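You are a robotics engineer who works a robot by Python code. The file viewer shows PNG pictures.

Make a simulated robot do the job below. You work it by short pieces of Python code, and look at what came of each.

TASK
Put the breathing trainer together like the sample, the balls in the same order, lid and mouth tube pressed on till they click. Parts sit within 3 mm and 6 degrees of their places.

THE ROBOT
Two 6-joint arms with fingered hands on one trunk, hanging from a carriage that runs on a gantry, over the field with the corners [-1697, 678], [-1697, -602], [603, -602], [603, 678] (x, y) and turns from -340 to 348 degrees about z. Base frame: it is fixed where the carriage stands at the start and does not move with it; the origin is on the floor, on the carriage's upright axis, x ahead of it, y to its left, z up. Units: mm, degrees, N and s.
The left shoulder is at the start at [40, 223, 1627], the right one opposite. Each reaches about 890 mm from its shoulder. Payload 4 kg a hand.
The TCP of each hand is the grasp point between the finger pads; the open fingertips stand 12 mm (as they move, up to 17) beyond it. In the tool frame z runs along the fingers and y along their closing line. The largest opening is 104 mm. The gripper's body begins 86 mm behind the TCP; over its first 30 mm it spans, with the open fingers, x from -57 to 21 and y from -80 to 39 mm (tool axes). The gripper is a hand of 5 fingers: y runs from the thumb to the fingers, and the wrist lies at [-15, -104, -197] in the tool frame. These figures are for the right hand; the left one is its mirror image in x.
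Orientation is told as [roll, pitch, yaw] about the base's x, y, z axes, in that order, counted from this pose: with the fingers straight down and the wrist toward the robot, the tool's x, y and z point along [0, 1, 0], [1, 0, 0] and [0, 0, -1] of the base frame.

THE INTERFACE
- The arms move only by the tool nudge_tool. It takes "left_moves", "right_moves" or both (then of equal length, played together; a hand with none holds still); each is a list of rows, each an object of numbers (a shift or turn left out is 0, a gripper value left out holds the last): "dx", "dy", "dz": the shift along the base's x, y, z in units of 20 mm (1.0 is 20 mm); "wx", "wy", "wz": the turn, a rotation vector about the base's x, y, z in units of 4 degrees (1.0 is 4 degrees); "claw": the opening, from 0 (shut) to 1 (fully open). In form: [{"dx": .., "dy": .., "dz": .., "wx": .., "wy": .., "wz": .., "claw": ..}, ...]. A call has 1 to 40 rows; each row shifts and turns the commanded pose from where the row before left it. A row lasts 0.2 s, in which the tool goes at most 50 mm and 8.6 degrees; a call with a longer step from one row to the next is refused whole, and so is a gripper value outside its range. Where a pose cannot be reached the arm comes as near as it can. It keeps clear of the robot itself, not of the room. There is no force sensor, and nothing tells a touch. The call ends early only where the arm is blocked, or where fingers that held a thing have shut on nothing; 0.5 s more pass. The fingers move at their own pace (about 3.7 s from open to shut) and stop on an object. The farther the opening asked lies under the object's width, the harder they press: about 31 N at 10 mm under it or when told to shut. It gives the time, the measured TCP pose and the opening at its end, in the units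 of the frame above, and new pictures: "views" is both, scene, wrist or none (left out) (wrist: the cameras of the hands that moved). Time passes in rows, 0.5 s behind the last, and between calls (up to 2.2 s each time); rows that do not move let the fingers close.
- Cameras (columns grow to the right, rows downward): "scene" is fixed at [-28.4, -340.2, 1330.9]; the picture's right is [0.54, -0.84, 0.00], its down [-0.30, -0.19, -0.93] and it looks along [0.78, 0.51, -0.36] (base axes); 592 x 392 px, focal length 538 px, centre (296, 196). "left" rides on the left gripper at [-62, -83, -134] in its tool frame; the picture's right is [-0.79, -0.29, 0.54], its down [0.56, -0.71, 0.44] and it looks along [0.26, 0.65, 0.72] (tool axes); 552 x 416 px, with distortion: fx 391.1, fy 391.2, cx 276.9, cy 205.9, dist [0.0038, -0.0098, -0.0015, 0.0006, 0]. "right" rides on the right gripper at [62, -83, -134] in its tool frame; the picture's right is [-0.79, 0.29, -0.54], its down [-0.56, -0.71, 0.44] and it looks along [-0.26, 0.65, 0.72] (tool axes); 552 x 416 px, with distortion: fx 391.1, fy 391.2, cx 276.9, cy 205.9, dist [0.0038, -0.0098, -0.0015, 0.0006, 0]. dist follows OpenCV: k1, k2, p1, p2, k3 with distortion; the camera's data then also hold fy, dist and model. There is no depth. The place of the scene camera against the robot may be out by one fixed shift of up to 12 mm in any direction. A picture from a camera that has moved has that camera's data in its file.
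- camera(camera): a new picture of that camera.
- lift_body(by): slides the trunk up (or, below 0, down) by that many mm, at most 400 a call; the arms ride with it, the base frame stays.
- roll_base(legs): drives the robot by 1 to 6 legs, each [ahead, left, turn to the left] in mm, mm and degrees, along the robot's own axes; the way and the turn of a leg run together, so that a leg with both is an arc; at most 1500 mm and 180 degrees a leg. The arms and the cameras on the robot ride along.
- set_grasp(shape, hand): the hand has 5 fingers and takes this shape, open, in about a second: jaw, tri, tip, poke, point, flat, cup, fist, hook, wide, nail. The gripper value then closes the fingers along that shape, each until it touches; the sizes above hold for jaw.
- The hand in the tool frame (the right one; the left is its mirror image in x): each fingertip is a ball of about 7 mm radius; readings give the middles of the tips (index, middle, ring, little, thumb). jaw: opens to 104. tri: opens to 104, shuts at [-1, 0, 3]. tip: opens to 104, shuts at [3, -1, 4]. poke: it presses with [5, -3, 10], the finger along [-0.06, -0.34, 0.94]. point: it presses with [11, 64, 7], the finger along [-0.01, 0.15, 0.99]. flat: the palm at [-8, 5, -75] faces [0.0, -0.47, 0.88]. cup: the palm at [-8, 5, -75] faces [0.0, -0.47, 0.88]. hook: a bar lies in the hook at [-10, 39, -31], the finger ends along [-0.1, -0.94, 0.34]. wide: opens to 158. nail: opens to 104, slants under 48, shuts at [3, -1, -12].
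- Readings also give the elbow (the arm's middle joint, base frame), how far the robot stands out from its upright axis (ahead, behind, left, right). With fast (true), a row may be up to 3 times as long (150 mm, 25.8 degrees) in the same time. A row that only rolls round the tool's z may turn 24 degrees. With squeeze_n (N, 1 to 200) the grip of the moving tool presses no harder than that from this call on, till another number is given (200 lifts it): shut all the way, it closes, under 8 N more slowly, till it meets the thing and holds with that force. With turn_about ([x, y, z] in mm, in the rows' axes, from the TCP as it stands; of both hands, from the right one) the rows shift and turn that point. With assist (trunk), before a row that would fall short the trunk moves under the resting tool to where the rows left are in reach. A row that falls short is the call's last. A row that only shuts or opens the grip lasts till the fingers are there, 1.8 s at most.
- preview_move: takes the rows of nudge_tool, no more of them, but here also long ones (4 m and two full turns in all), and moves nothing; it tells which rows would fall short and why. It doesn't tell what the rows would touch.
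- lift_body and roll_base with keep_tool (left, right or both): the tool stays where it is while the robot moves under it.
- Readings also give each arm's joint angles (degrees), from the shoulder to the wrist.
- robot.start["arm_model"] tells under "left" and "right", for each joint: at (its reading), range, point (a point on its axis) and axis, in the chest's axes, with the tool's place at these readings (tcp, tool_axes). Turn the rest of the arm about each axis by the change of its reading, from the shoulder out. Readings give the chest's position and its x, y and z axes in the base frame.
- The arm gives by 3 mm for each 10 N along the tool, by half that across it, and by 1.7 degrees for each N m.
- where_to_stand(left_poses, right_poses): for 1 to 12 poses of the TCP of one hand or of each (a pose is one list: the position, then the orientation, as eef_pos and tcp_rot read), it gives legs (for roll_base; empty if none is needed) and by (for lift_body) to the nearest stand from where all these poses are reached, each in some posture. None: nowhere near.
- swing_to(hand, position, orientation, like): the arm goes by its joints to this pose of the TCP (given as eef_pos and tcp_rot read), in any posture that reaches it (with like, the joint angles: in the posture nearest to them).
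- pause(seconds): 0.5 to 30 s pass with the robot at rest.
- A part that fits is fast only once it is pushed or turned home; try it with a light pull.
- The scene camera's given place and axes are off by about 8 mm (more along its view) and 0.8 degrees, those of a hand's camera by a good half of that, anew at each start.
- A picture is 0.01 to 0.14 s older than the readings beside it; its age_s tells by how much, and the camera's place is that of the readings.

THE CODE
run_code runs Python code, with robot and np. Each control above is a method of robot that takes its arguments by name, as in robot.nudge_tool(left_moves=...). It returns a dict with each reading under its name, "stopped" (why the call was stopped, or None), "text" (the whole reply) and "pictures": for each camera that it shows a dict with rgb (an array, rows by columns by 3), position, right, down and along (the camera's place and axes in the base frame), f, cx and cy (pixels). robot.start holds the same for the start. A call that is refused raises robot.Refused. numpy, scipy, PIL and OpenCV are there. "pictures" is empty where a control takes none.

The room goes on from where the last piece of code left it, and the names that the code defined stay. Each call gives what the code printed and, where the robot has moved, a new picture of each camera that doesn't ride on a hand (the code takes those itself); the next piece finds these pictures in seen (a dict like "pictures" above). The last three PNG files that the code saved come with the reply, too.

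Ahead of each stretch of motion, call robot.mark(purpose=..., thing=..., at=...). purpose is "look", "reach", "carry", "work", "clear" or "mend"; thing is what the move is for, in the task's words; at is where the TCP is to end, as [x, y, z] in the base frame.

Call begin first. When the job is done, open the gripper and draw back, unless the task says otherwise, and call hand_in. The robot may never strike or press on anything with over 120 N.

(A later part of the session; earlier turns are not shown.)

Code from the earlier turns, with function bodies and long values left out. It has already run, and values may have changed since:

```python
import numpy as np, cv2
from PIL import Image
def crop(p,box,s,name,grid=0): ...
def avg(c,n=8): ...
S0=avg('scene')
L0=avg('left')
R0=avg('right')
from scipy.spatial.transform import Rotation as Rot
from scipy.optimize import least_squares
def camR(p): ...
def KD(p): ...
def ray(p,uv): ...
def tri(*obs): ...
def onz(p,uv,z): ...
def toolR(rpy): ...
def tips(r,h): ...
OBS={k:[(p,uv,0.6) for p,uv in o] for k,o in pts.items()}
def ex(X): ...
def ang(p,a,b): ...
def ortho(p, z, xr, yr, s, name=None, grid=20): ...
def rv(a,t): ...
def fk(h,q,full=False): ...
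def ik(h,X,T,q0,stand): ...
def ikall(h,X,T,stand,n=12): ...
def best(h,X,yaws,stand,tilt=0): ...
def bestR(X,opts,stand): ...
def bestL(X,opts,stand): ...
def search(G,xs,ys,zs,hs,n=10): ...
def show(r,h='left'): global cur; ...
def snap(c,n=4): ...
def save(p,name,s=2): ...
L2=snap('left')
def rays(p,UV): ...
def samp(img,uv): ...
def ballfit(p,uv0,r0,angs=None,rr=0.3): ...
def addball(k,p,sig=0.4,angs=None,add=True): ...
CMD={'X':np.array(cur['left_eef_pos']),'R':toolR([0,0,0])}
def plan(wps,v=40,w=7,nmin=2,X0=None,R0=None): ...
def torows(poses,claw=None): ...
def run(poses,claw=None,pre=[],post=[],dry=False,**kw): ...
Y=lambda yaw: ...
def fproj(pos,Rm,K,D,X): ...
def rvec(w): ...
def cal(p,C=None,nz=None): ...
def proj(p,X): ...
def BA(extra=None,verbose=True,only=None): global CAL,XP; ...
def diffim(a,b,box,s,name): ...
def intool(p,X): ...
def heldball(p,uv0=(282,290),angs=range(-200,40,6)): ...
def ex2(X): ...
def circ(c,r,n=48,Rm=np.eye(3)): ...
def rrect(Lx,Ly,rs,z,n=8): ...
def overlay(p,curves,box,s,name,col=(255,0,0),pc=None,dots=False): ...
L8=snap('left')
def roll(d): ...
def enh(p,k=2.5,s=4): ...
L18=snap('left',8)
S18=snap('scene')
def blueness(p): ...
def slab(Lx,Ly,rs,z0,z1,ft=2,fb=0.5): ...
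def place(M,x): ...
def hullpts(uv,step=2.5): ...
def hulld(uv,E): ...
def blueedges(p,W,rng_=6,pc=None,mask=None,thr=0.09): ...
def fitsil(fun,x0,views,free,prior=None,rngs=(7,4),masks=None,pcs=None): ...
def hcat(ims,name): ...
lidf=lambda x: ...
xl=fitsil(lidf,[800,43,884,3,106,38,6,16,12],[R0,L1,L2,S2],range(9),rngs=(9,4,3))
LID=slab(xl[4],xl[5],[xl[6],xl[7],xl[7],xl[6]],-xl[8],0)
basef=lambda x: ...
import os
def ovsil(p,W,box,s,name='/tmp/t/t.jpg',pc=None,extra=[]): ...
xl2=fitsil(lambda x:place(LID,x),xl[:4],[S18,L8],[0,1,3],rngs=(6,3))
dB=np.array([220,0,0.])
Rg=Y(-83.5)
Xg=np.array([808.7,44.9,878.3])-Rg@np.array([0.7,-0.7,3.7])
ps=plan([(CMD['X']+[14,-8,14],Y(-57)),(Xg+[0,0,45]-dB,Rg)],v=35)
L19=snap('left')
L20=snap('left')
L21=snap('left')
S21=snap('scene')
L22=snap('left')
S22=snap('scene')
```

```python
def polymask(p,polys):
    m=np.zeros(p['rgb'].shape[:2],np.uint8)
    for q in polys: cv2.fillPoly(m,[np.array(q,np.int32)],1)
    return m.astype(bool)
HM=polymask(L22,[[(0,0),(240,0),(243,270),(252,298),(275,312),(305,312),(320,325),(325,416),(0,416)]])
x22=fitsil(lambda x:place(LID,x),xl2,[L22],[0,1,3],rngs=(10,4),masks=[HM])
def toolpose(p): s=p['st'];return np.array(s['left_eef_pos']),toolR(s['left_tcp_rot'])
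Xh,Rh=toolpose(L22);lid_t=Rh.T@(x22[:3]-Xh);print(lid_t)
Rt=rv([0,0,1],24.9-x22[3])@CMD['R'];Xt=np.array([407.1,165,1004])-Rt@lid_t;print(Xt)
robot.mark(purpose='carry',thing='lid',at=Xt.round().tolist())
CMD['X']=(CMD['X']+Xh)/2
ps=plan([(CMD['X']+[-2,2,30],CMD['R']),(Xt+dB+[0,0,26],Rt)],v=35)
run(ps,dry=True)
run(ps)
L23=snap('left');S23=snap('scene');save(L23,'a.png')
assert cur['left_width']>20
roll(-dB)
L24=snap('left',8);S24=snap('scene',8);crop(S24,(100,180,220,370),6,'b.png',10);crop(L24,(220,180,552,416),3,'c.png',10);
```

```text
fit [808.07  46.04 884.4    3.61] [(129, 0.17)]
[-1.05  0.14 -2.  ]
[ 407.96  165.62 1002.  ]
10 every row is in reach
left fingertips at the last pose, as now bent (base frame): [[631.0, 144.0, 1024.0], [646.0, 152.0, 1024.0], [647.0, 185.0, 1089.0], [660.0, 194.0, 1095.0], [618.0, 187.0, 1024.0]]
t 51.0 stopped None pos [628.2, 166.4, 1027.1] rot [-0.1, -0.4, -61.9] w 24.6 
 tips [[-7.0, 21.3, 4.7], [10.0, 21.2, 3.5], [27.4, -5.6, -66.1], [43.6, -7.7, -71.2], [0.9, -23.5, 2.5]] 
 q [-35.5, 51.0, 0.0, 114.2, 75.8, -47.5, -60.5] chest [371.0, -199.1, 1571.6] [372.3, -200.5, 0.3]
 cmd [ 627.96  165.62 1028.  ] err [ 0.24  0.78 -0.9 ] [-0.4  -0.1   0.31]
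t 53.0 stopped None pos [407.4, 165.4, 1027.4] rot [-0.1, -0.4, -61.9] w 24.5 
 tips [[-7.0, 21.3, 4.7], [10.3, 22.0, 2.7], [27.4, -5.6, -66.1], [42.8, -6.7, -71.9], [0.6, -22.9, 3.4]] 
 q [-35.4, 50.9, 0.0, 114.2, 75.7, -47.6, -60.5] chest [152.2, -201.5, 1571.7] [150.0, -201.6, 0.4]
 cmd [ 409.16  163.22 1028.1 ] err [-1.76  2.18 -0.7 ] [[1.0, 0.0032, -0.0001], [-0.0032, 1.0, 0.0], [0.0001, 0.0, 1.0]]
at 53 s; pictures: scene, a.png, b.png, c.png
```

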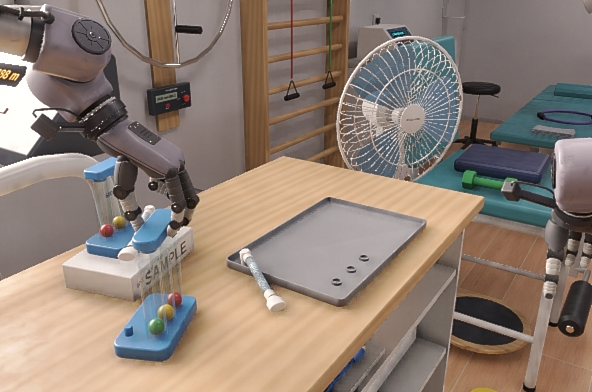

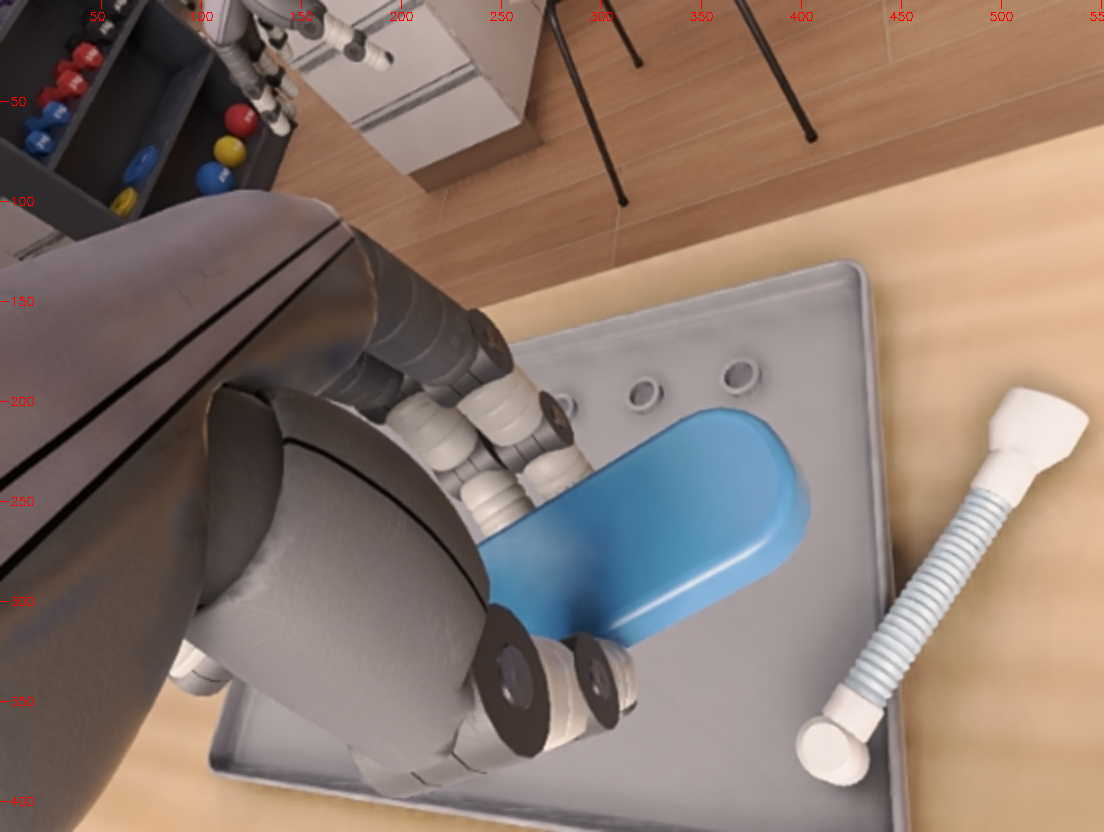

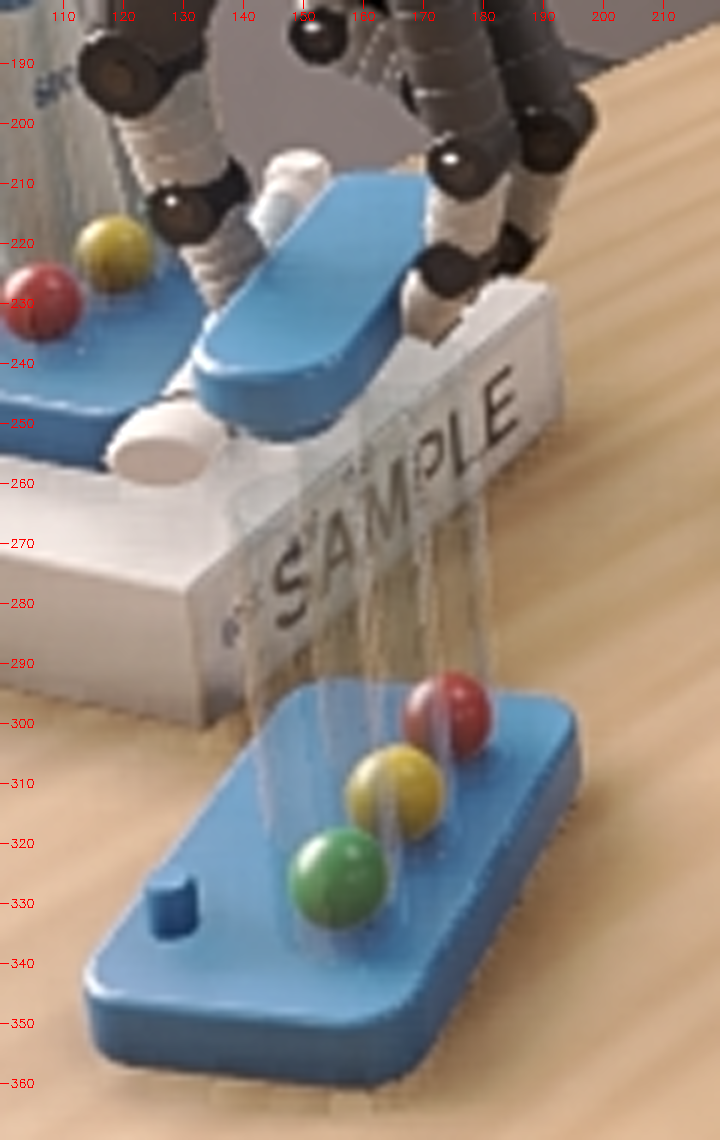

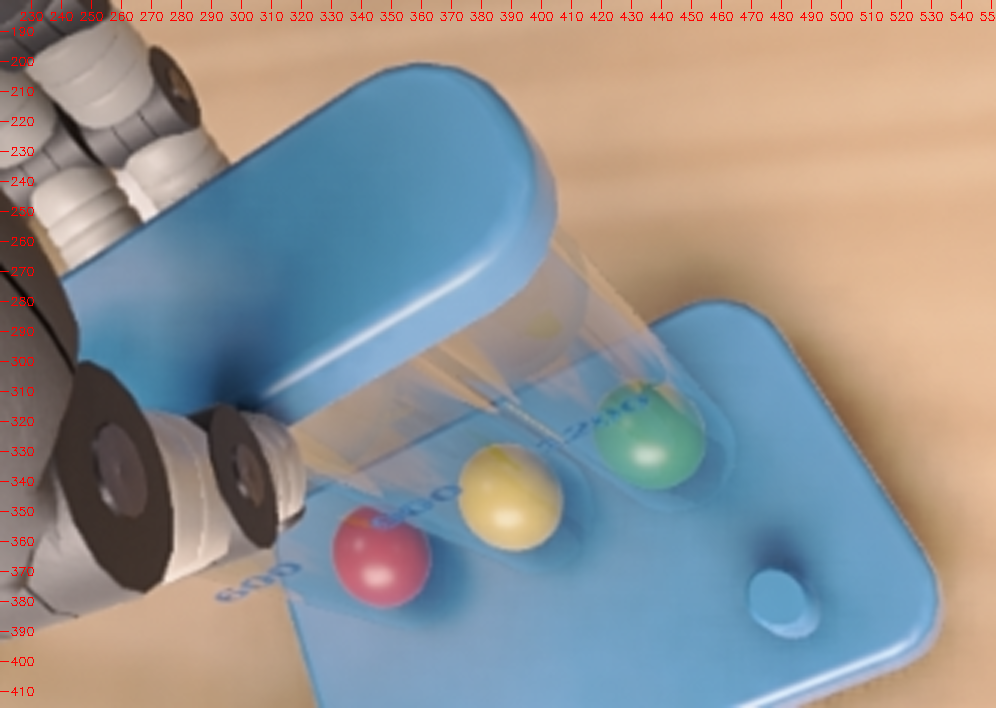

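```python
OBS['r_in']=[(S18,ballfit(S18,(174.2,299),7.6,list(range(-190,80,6)))[0],.4),(L18,ballfit(L18,(374,343.3),18.2)[0],.5)];XP['r_in']=np.array([438,179,891.5])
for p in [L18,L24]:
    addball('g_in',p,.6);addball('y_in',p,.5)
addball('r_in',L24,.5)
OBS['porttop']+=[(L18,(528.3,375.3),.7),(L24,(478.3,378.5),.7)]
BA(ex2,only=['porttop','g_in','y_in','r_in'])
SM=polymask(S24,[[(168,190),(220,190),(220,240),(164,240),(164,226)]])
xq=fitsil(lambda x:place(LID,x),[406.5,165,1029.4,24.9,0,0],[L24,S24],range(6),rngs=(6,3),masks=[HM,SM],prior=lambda x:np.array([x[4],x[5]])/2)
xq2=fitsil(lambda x:place(slab(x[6],x[7],[x[8],x[9],x[9],x[8]],-x[10],0),x[:6]),np.r_[xq,xl[4:]],[L24,S24],range(11),rngs=(4,3),masks=[HM,SM],prior=lambda x:np.r_[np.array([x[4],x[5]])/2,(x[6:]-xl[4:])/2])
U=rv([0,0,1],24.9)
TC=[np.array([407.15,165,0])+U@[k*34.3,0,0] for k in(-1,0,1)]
ex_=[circ(c+[0,0,988.5],14.5) for c in TC]+[circ(c+[0,0,880.5],14.5) for c in TC]
plug=[place(circ([-34.3,0,-20],12),xq)]
hcat([ovsil(enh(L24,1.5),place(LID,xq),(230,190,480,400),4,extra=ex_)],'a.png')
hcat([ovsil(enh(S24,1.5),place(LID,xq),(120,195,195,290),11,extra=ex_+plug)],'b.png')
a=ortho(enh(cal(L18)),880.5,(345,465),(115,215),6,grid=10);b=ortho(enh(cal(L18)),988.5,(345,465),(115,215),6,grid=10);Image.fromarray(np.hstack([a,b])).save('c.png')
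```

```text
g_in left pred [481.17 310.06] fit [481.93 310.31] diam 22.43 res 0.33
y_in left pred [424.35 327.18] fit [425.   327.16] diam 23.05 res 0.11
g_in left pred [433.32 321.37] fit [432.43 321.  ] diam 17.02 res 0.41
y_in left pred [387.09 342.05] fit [389.43 344.99] diam 22.92 res 0.13
r_in left pred [345.44 361.4 ] fit [346.82 364.44] diam 22.64 res 0.20
cost 38.69914373284371
scene [ 5.32  3.84 -9.92 -0.85 -0.53 -0.21] [2.34 2.49 1.11 0.17 0.15 0.08]
left [-0.83 -0.87 -4.28 -0.12 -0.37  0.03] [0.57 0.71 1.02 0.13 0.09 0.11]
right [5.77 1.2  4.07 0.08 0.28 0.08] [1.63 1.43 1.58 0.26 0.31 0.27]
porttop [354.85 183.03 890.8 ] [0.6  0.56 1.07] [(0.5, -0.0), (0.1, -0.2), (0.7, 1.3), (-0.0, 0.2), (-0.3, 0.1), (-0.4, -0.5)]
g_in [377.19 151.27 890.88] [0.58 0.52 0.91] [(0.0, 0.0), (-0.5, -0.1), (0.1, -0.1), (-0.2, -0.5), (-0.3, -0.6), (2.5, 2.2)]
y_in [407.84 165.49 891.47] [0.58 0.53 0.94] [(0.1, 0.0), (0.1, 0.5), (0.2, 0.1), (0.1, 0.2), (-0.5, -0.6)]
r_in [438.59 179.66 891.3 ] [0.67 0.57 0.99] [(-0.1, 0.1), (0.3, 0.3), (-0.4, -0.4)]
[(0.4, 0.6), (0.4, 0.6), (-0.2, 0.5), (0.8, 0.5), (0.0, -0.3), (-0.0, -0.0), (-0.5, 0.3), (-0.2, 0.1), (0.5, 0.2), (-0.0, -0.5), (-0.1, 1.3), (0.5, 2.0), (-2.1, -0.3), (-1.5, 0.4), (-0.4, -0.2), (0.4, -1.1), (1.4, -0.5), (-0.6, -2.2)]
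nz [[ 0.12  0.25 -0.11  0.02 -0.    0.01]
 [ 0.55 -0.73  0.27 -0.04 -0.05 -0.02]
 [ 0.23 -0.44  0.23 -0.03 -0.01 -0.  ]
 [-0.11  0.1  -0.08  0.    0.01  0.  ]]
fit [ 406.59  164.93 1031.14   27.51    2.44   -0.4 ] [(127, 0.11), (33, 0.42)]
fit [ 406.33  164.99 1031.09   27.48    1.55   -0.33  105.71   35.16    8.6    16.09   13.02] [(126, 0.1), (33, 0.37)]
at 53 s; pictures: a.png, b.png, c.png
```

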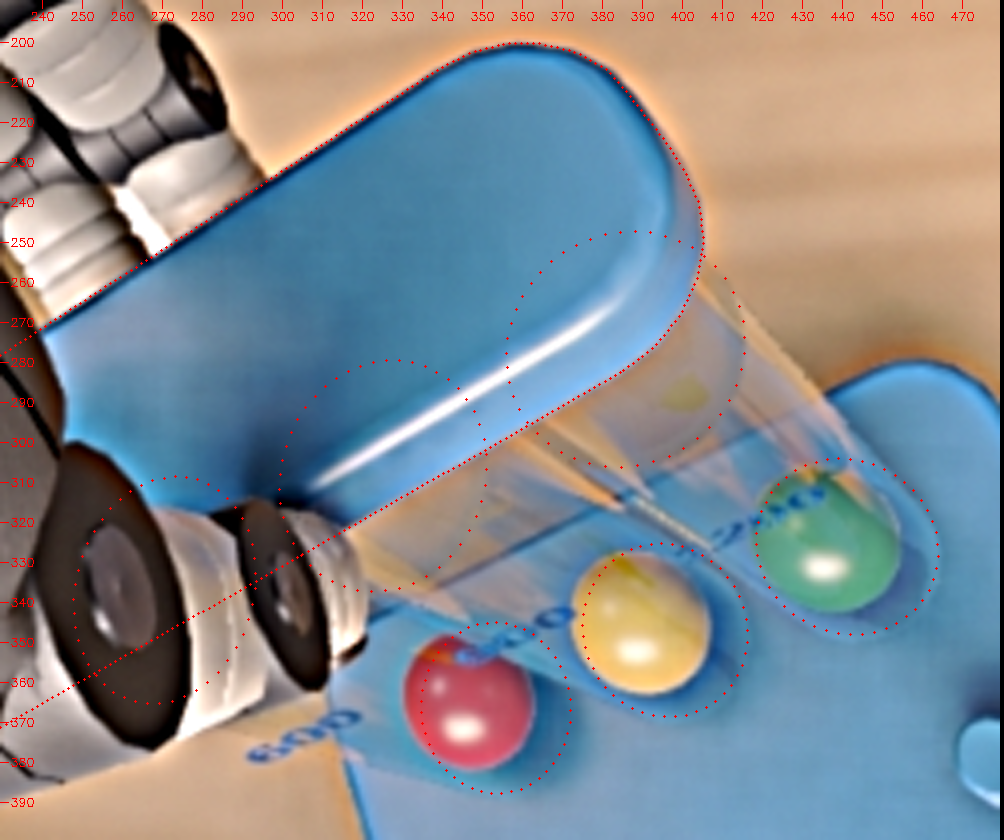

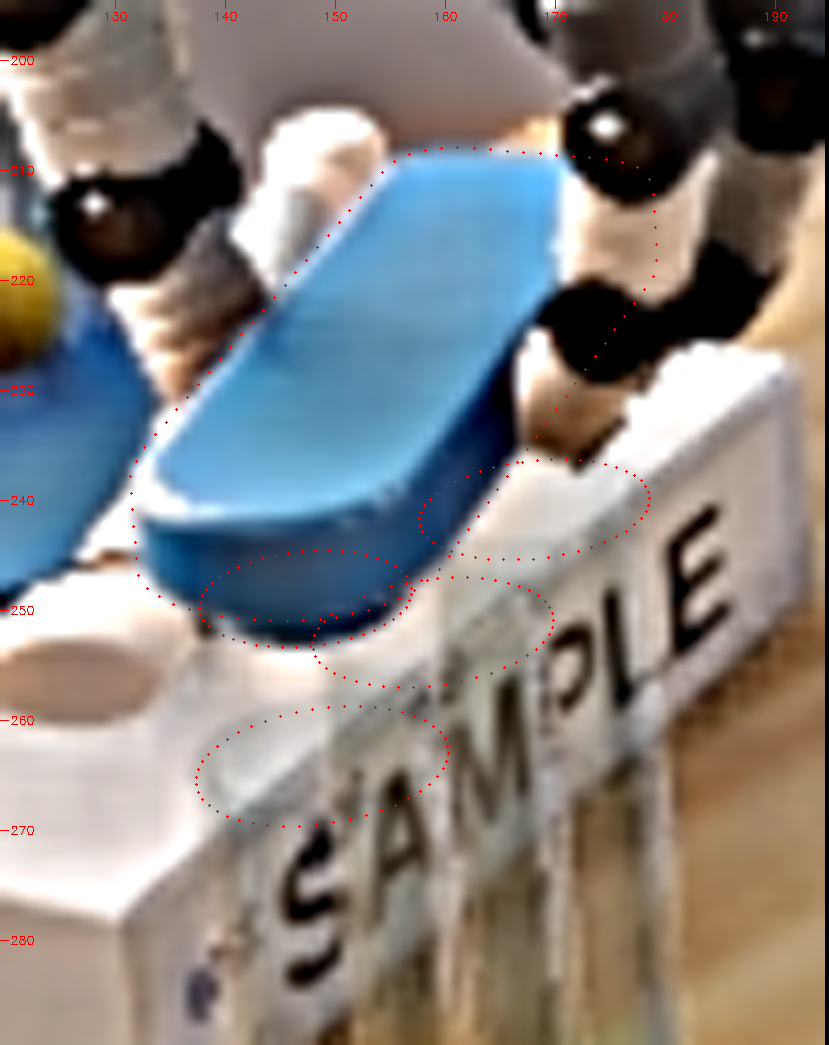

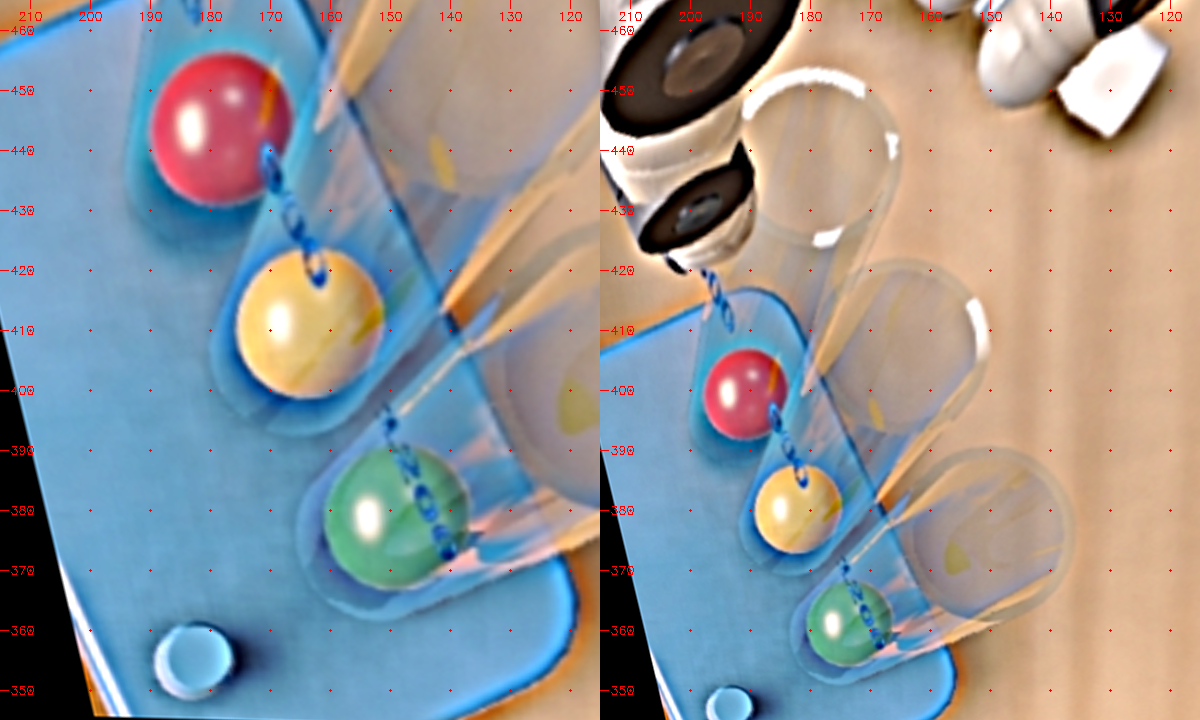

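```python
OBS['g_in']=OBS['g_in'][:-1]+[(L24,ballfit(L24,(436,324.3),18,rr=0.15)[0],.6)]
BA(ex2,only=['porttop','g_in','y_in','r_in']);print(L24['nz'])
def lidfit(Lp,Sp,x0,dy=0):
    SM=polymask(Sp,[[(168,150),(230,150),(230,242+dy),(165,242+dy),(165,226+dy)]])
    return fitsil(lambda x:place(LID,x),x0,[Lp,Sp],range(6),rngs=(5,3),masks=[HM,SM],prior=lambda x:np.array([x[4]-x0[4],x[5]-x0[5]])/2)
LID=slab(xq2[6],xq2[7],[xq2[8],xq2[9],xq2[9],xq2[8]],-xq2[10],0)
xq=lidfit(L24,S24,xq2[:6])
def objR(x): return Rot.from_euler('xyz',[x[4],x[5],x[3]],degrees=True).as_matrix()
def moveobj(x,xt):
    D=objR(xt)@objR(x).T;Xh=np.array(cur['left_eef_pos']);Xn=np.array(xt[:3])+D@(Xh-x[:3]);return CMD['X']+Xn-Xh,D@CMD['R']
LT=np.array([407.3,165.0,1011.5,24.9,0,0])
CMD['X']=np.array(cur['left_eef_pos'])
run(plan([moveobj(xq,LT)],v=10,w=2))
L25=snap('left',8);S25=snap('scene',8)
def locate(p,keys=['g_in','y_in','r_in'],extra=[]):
    # re-register a hand picture on the balls of the work base
    p['nz']=np.zeros(6)
    for rr in (0.3,0.12):
        ob=list(extra)
        for k in keys:
            pc=cal(p);uv0=proj(pc,XP[k])[0];dist=np.linalg.norm(XP[k]-pc['position']);zc=(XP[k]-pc['position'])@pc['along']
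            ob.append((XP[k],ballfit(p,uv0,11.3*p['f']/zc*(dist/zc)**.5,None,rr)[0]))
        s=least_squares(lambda n:np.r_[np.concatenate([(proj(cal(p,None,n),X)[0]-uv)/.5 for X,uv in ob]),n/[.8,.8,.8,.07,.07,.07]],np.zeros(6),loss='soft_l1',f_scale=2);p['nz']=s.x
    print('nz',s.x,s.fun[:-6])
locate(L25);xq=lidfit(L25,S25,LT,13)
plug=[place(circ([-34.3,0,-20],12),xq)]
hcat([ovsil(enh(L25,1),place(LID,xq),(230,190,480,400),4,extra=ex_)],'a.png')
hcat([ovsil(enh(S25,1),place(LID,xq),(120,195,195,290),11,extra=ex_+plug)],'b.png')
```

```text
cost 26.747695229891246
scene [ 5.19  4.01 -9.88 -0.84 -0.53 -0.21] [2.34 2.49 1.11 0.17 0.15 0.08]
left [-0.85 -0.78 -4.18 -0.11 -0.38  0.02] [0.57 0.71 1.02 0.13 0.09 0.11]
right [5.79 1.19 4.09 0.09 0.28 0.09] [1.62 1.43 1.58 0.26 0.31 0.27]
porttop [354.93 182.97 890.93] [0.6  0.56 1.08] [(0.5, -0.1), (0.2, -0.3), (0.6, 0.9), (-0.1, -0.1), (-0.3, 0.0), (0.0, 0.0)]
g_in [377.15 151.47 890.61] [0.58 0.52 0.91] [(-0.1, 0.2), (-0.4, 0.1), (0.2, 0.2), (-0.0, -0.1), (-0.0, -0.1), (-0.1, -0.2)]
y_in [407.89 165.45 891.59] [0.58 0.52 0.94] [(0.2, -0.0), (0.0, 0.3), (0.1, -0.0), (0.0, 0.1), (-0.2, -0.2)]
r_in [438.65 179.53 891.48] [0.66 0.56 0.98] [(-0.0, 0.0), (0.1, 0.1), (-0.2, -0.1)]
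[(0.4, 0.6), (0.4, 0.6), (-0.2, 0.5), (0.8, 0.4), (0.0, -0.3), (-0.0, -0.0), (-0.5, 0.3), (-0.3, 0.2), (0.4, 0.2), (-0.0, -0.5), (-0.1, 1.4), (0.5, 2.0), (-2.1, -0.3), (-1.5, 0.3), (-0.4, -0.2), (0.4, -1.1), (1.4, -0.5), (-0.6, -2.3)]
nz [[ 0.1   0.24 -0.11  0.02 -0.    0.01]
 [ 0.74 -0.96  0.37 -0.06 -0.05 -0.01]
 [ 0.18 -0.38  0.24 -0.02 -0.01 -0.  ]
 [-0.11  0.09 -0.08  0.    0.01  0.  ]]
[ 0.74 -0.96  0.37 -0.06 -0.05 -0.01]
fit [ 406.56  164.82 1031.33   27.56    1.75   -0.42] [(125, 0.09), (34, 0.31)]
t 54.3 stopped None pos [407.7, 166.4, 1007.7] rot [-0.3, -2.1, -64.7] w 23.8 
 tips [[-7.0, 21.3, 4.7], [9.8, 21.7, 4.0], [27.4, -5.6, -66.1], [42.8, -6.7, -71.9], [2.5, -23.4, 3.3]] 
 q [-31.7, 47.0, 0.0, 108.8, 79.4, -51.8, -69.4] chest [150.6, -200.3, 1570.8] [148.0, -201.3, -0.0]
 cmd [ 408.19  165.42 1007.56] err [-0.49  0.98  0.14] [-0.26 -0.26  0.17]
nz [ 0.23 -1.11  0.43 -0.03 -0.01 -0.01] [ 0.06 -0.47 -0.01 -0.02 -0.24  0.04]
fit [ 407.27  165.5  1011.35   23.08   -0.03   -1.02] [(125, 0.09), (33, 0.58)]
at 54 s; pictures: scene, a.png, b.png
```

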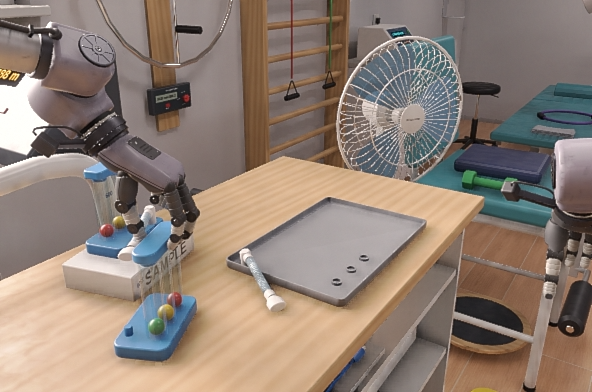

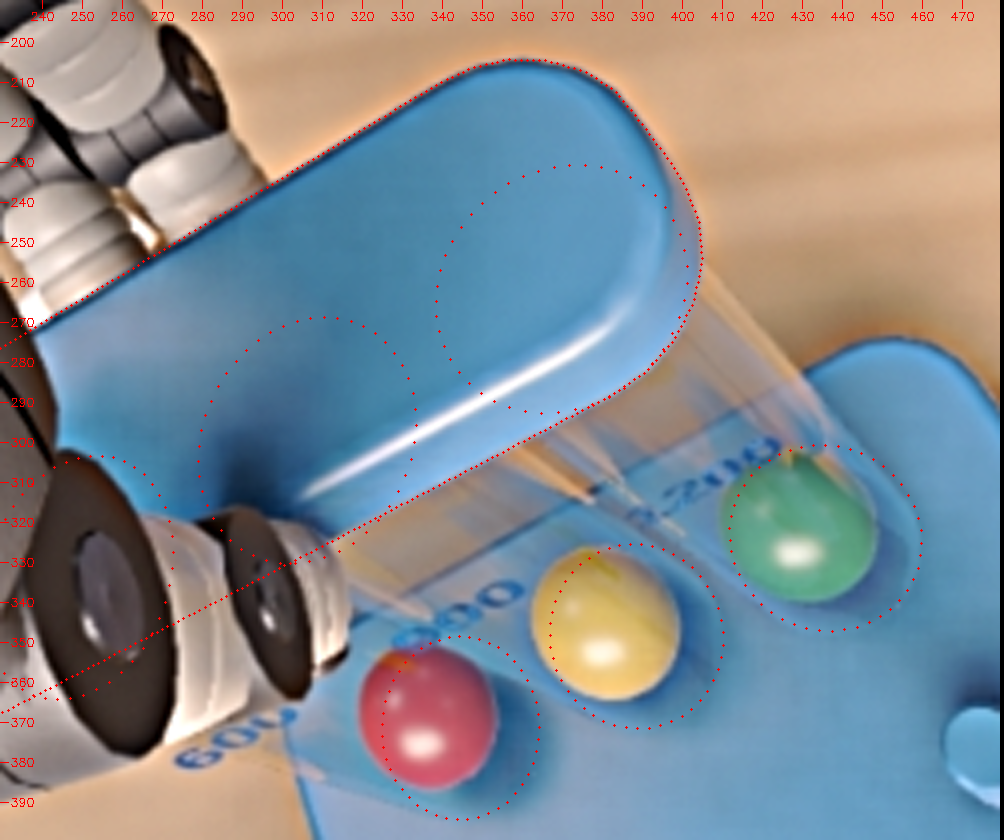

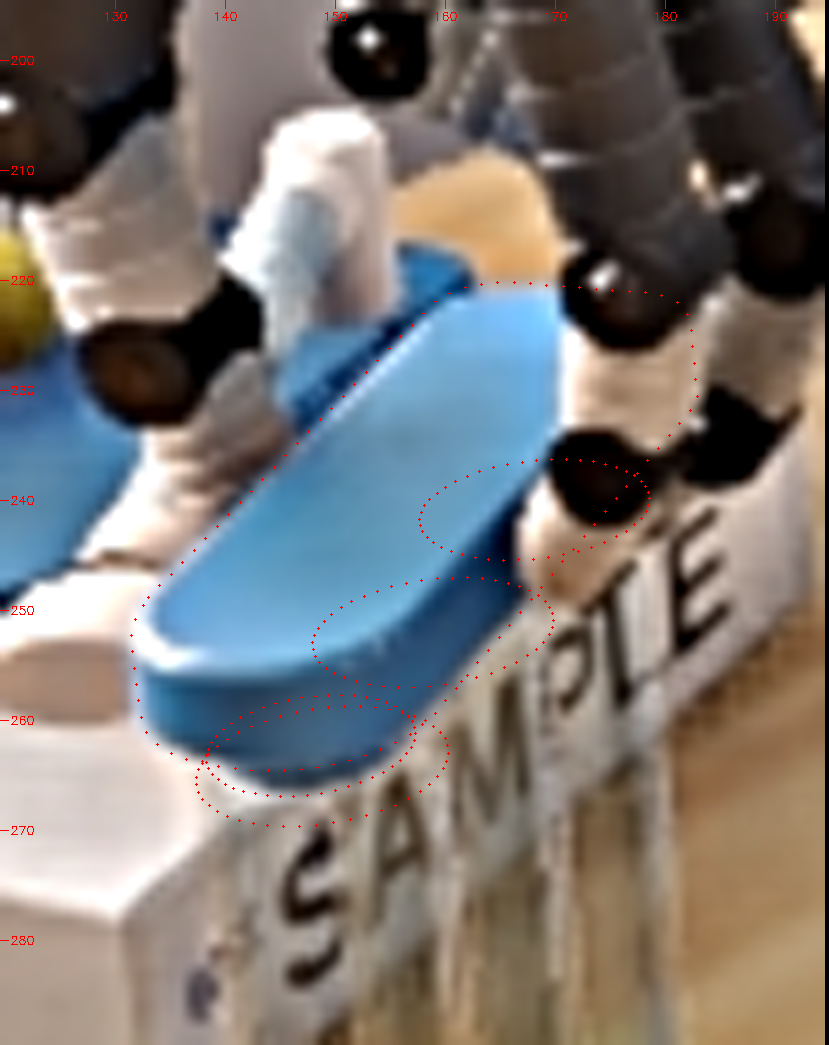

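```python
X1,R1_=moveobj(xq,[407.3,165.0,1010.3,24.3,0,-0.4])
run([(X1,R1_),(X1+[0,0,-2],R1_),(X1+[0,0,-4.5],R1_),(X1+[0,0,-7],R1_),(X1+[0,0,-8.5],R1_)])
L26=snap('left',8);S26=snap('scene',8)
locate(L26);xq=lidfit(L26,S26,[407.3,165,1003,24.9,0,0],18)
plug=[place(circ([-34.3,0,-20],12),xq)]
hcat([ovsil(enh(L26,1),place(LID,xq),(230,190,480,400),4,extra=ex_)],'a.png')
hcat([ovsil(enh(S26,1),place(LID,xq),(120,195,195,290),11,extra=ex_+plug)],'b.png')
diffim(S25,S26,(100,200,220,370),4,'c.png')
```

```text
t 55.5 stopped None pos [409.2, 166.3, 1001.1] rot [-1.0, -2.0, -63.4] w 23.9 
 tips [[-7.0, 21.3, 4.7], [9.8, 21.7, 4.0], [27.4, -5.6, -66.1], [42.8, -6.7, -71.9], [1.0, -23.2, 2.3]] 
 q [-30.6, 45.2, 0.0, 107.3, 78.6, -52.8, -69.0] chest [150.7, -200.2, 1571.0] [148.0, -201.3, -0.0]
 cmd [408.16 164.91 998.01] err [1.04 1.39 3.09] [-0.24 -0.17  0.23]
nz [-1.1   0.56 -0.25  0.02  0.03 -0.  ] [ 0.45 -0.2   0.38  0.81 -0.46 -0.36]
fit [ 407.06  165.24 1004.39   25.17   -0.09   -0.83] [(124, 0.09), (28, 0.67)]
at 56 s; pictures: scene, a.png, b.png, c.png
```

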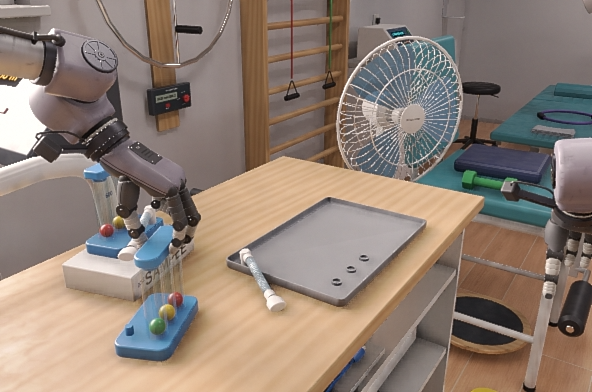

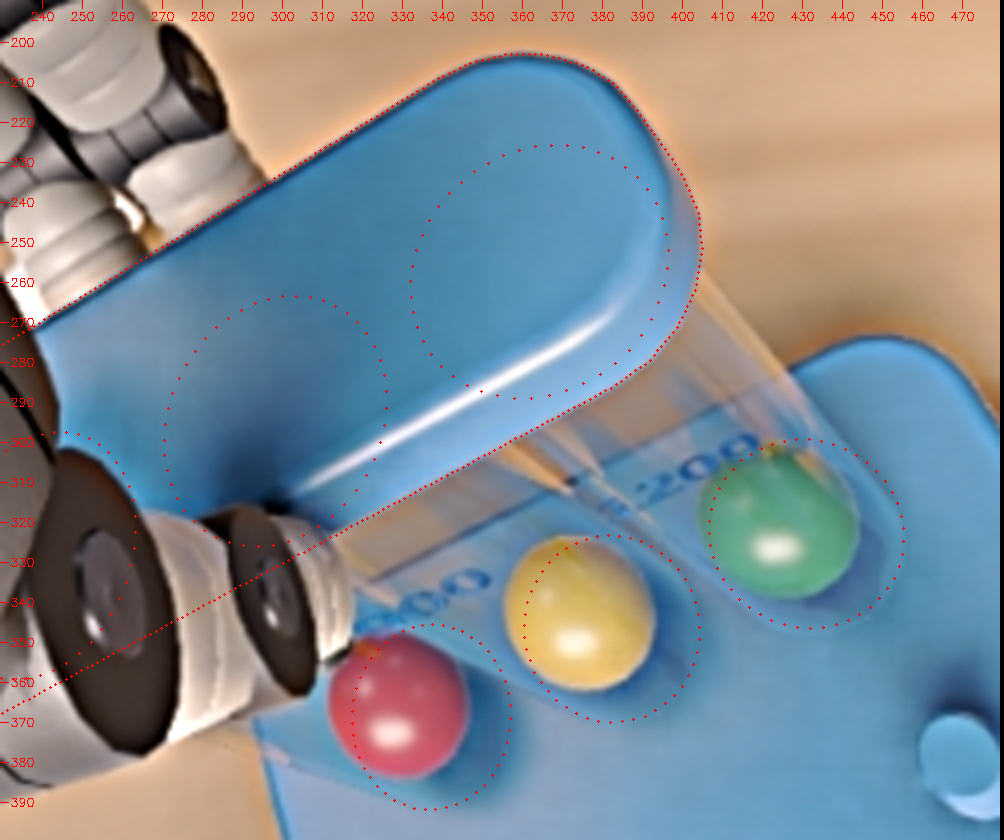

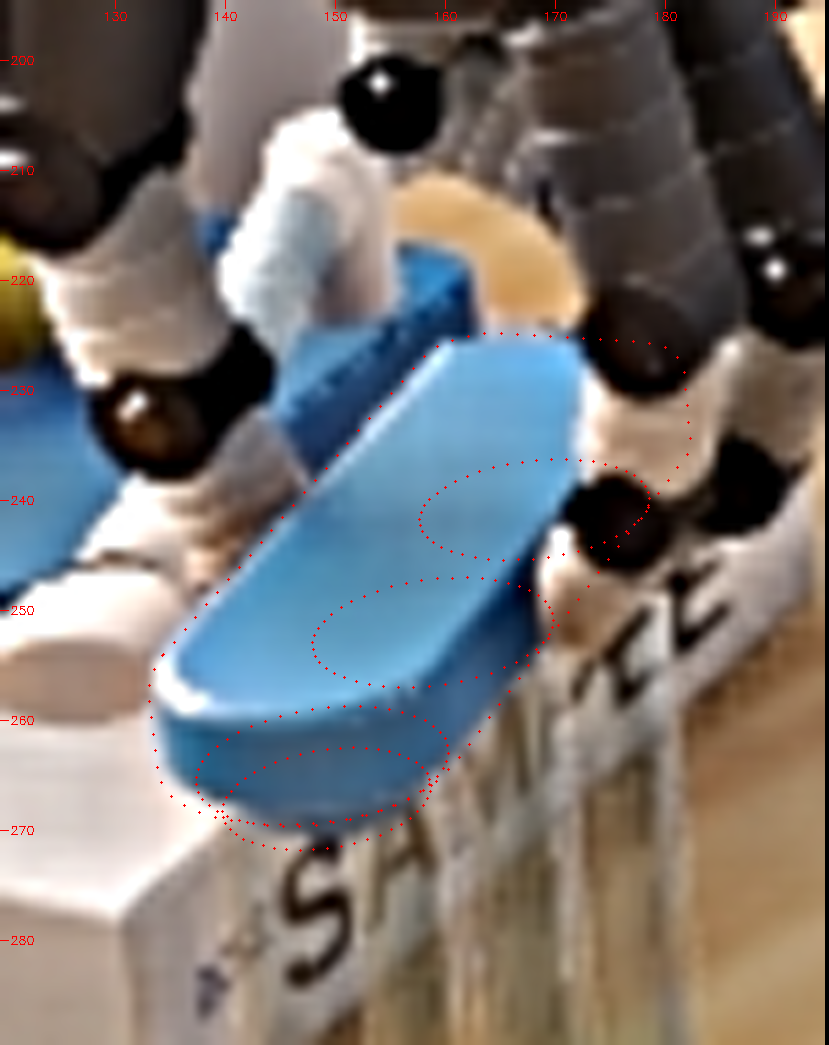

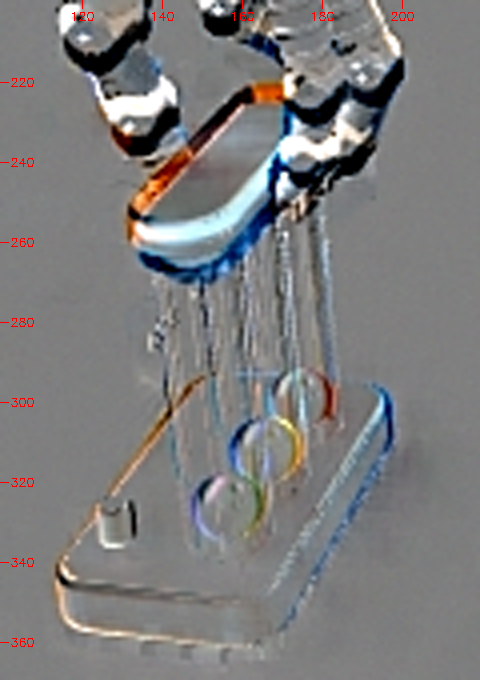

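```python
robot.mark(purpose='work',thing='lid',at=(CMD['X']+[0,0,-7]).round().tolist())
X1=CMD['X'].copy();R1_=CMD['R']
run([(X1+[0,0,-d],R1_) for d in (2,4,6,7.5)])
L27=snap('left',8);S27=snap('scene',8)
locate(L27);xq=lidfit(L27,S27,[407.8,164.6,1003,24.9,0,0],19)
hcat([crop(p,(120,205,195,290),8,'/tmp/t/t.jpg',10) for p in (S26,S27)],'b.png')
hcat([crop(p,(230,190,440,380),3,'/tmp/t/t.jpg',10) for p in (L26,L27)],'a.png')
diffim(S26,S27,(100,200,220,370),4,'c.png')
```

```text
t 56.5 stopped None pos [408.9, 165.4, 999.4] rot [-1.1, -2.0, -63.3] w 24.7 
 tips [[-7.0, 21.3, 4.7], [9.7, 21.4, 2.7], [27.4, -5.6, -66.1], [42.8, -6.7, -71.9], [1.0, -23.2, 2.3]] 
 q [-30.2, 44.6, 0.0, 106.8, 78.5, -53.1, -69.5] chest [150.7, -199.8, 1571.1] [148.0, -201.3, -0.0]
 cmd [408.16 164.91 990.51] err [0.74 0.49 8.89] [-0.29 -0.08  0.33]
nz [-1.03  0.26 -0.18  0.01  0.03 -0.01] [ 0.53  0.13  0.37  0.31 -0.55 -0.39]
fit [ 407.17  165.01 1003.42   25.28   -0.15   -0.63] [(124, 0.13), (28, 0.75)]
at 57 s; pictures: scene, b.png, a.png, c.png
```

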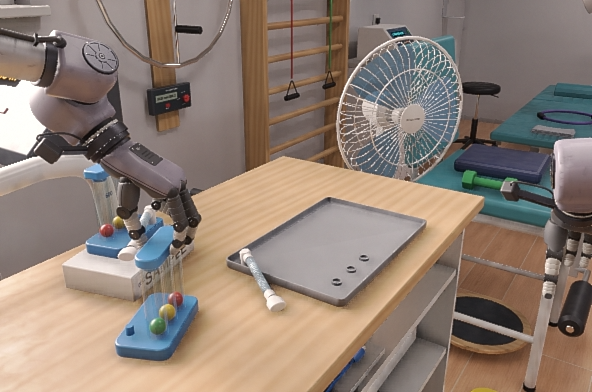

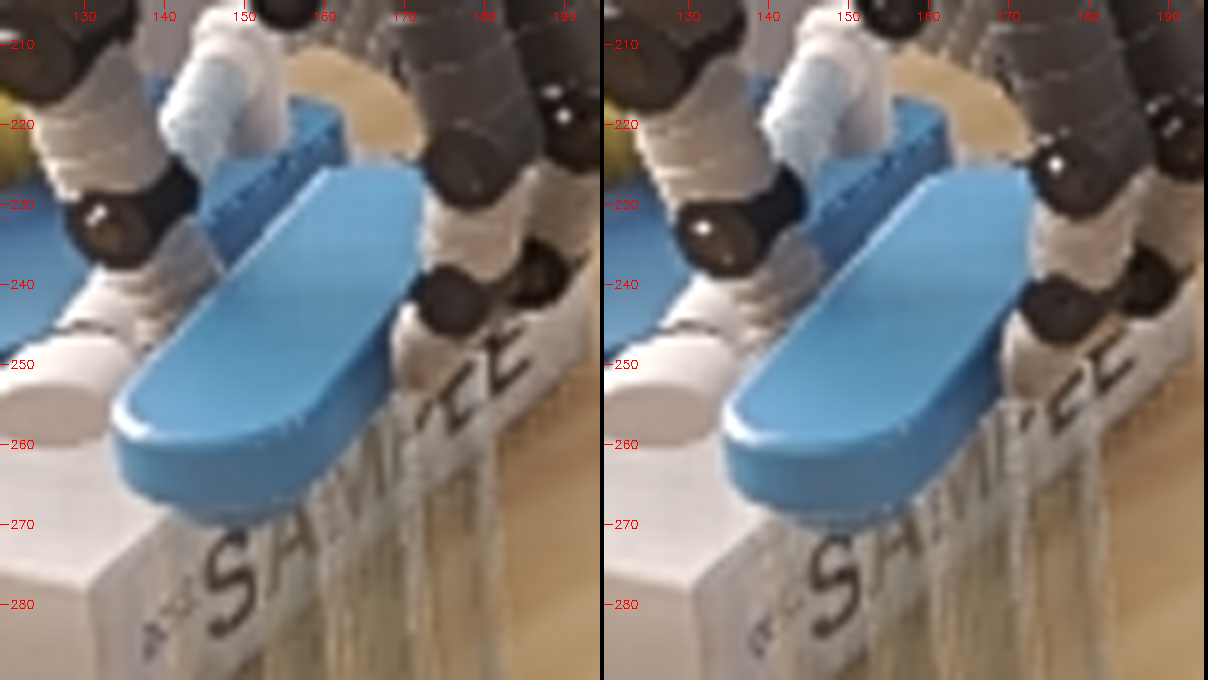

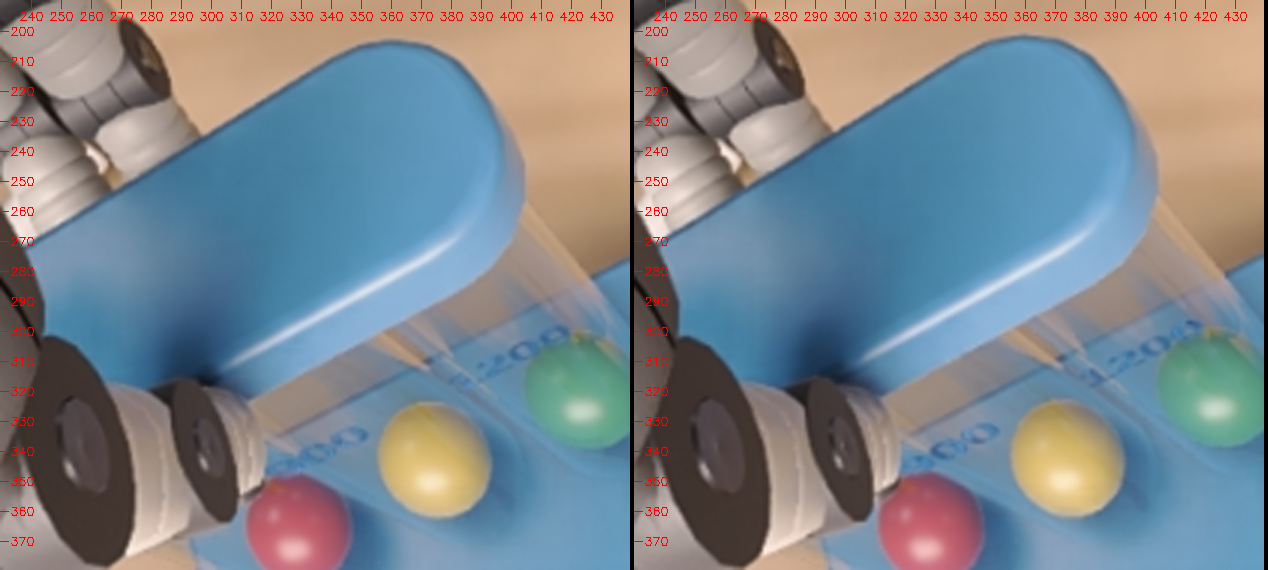

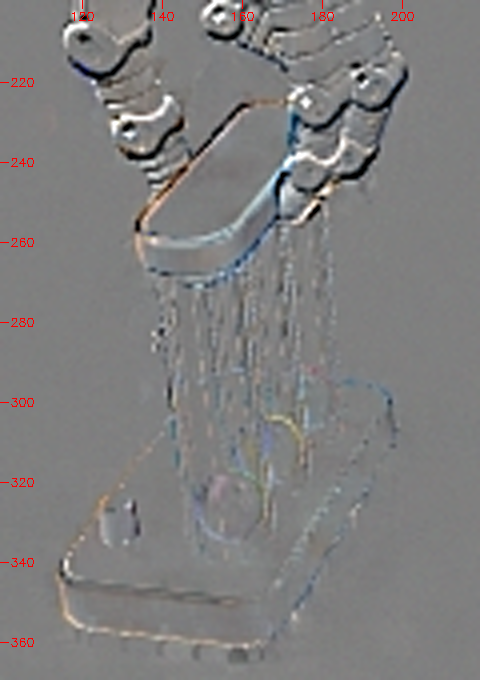

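```python
def gam(p,g=2.5):
    q=dict(p);q['rgb']=(255*(p['rgb']/255.)**g).astype(np.uint8);return q
crop(gam(L23),(385,180,552,405),5,'a.png',10)
crop(gam(L0),(365,280,552,416),6,'b.png',10)
hcat([crop(gam(S27),(230,238,300,320),10,'/tmp/t/t.jpg',5),crop(gam(L19),(395,290,495,416),5,'/tmp/t/t.jpg',10)],'c.png')
```

```text
at 57 s; pictures: a.png, b.png, c.png
```

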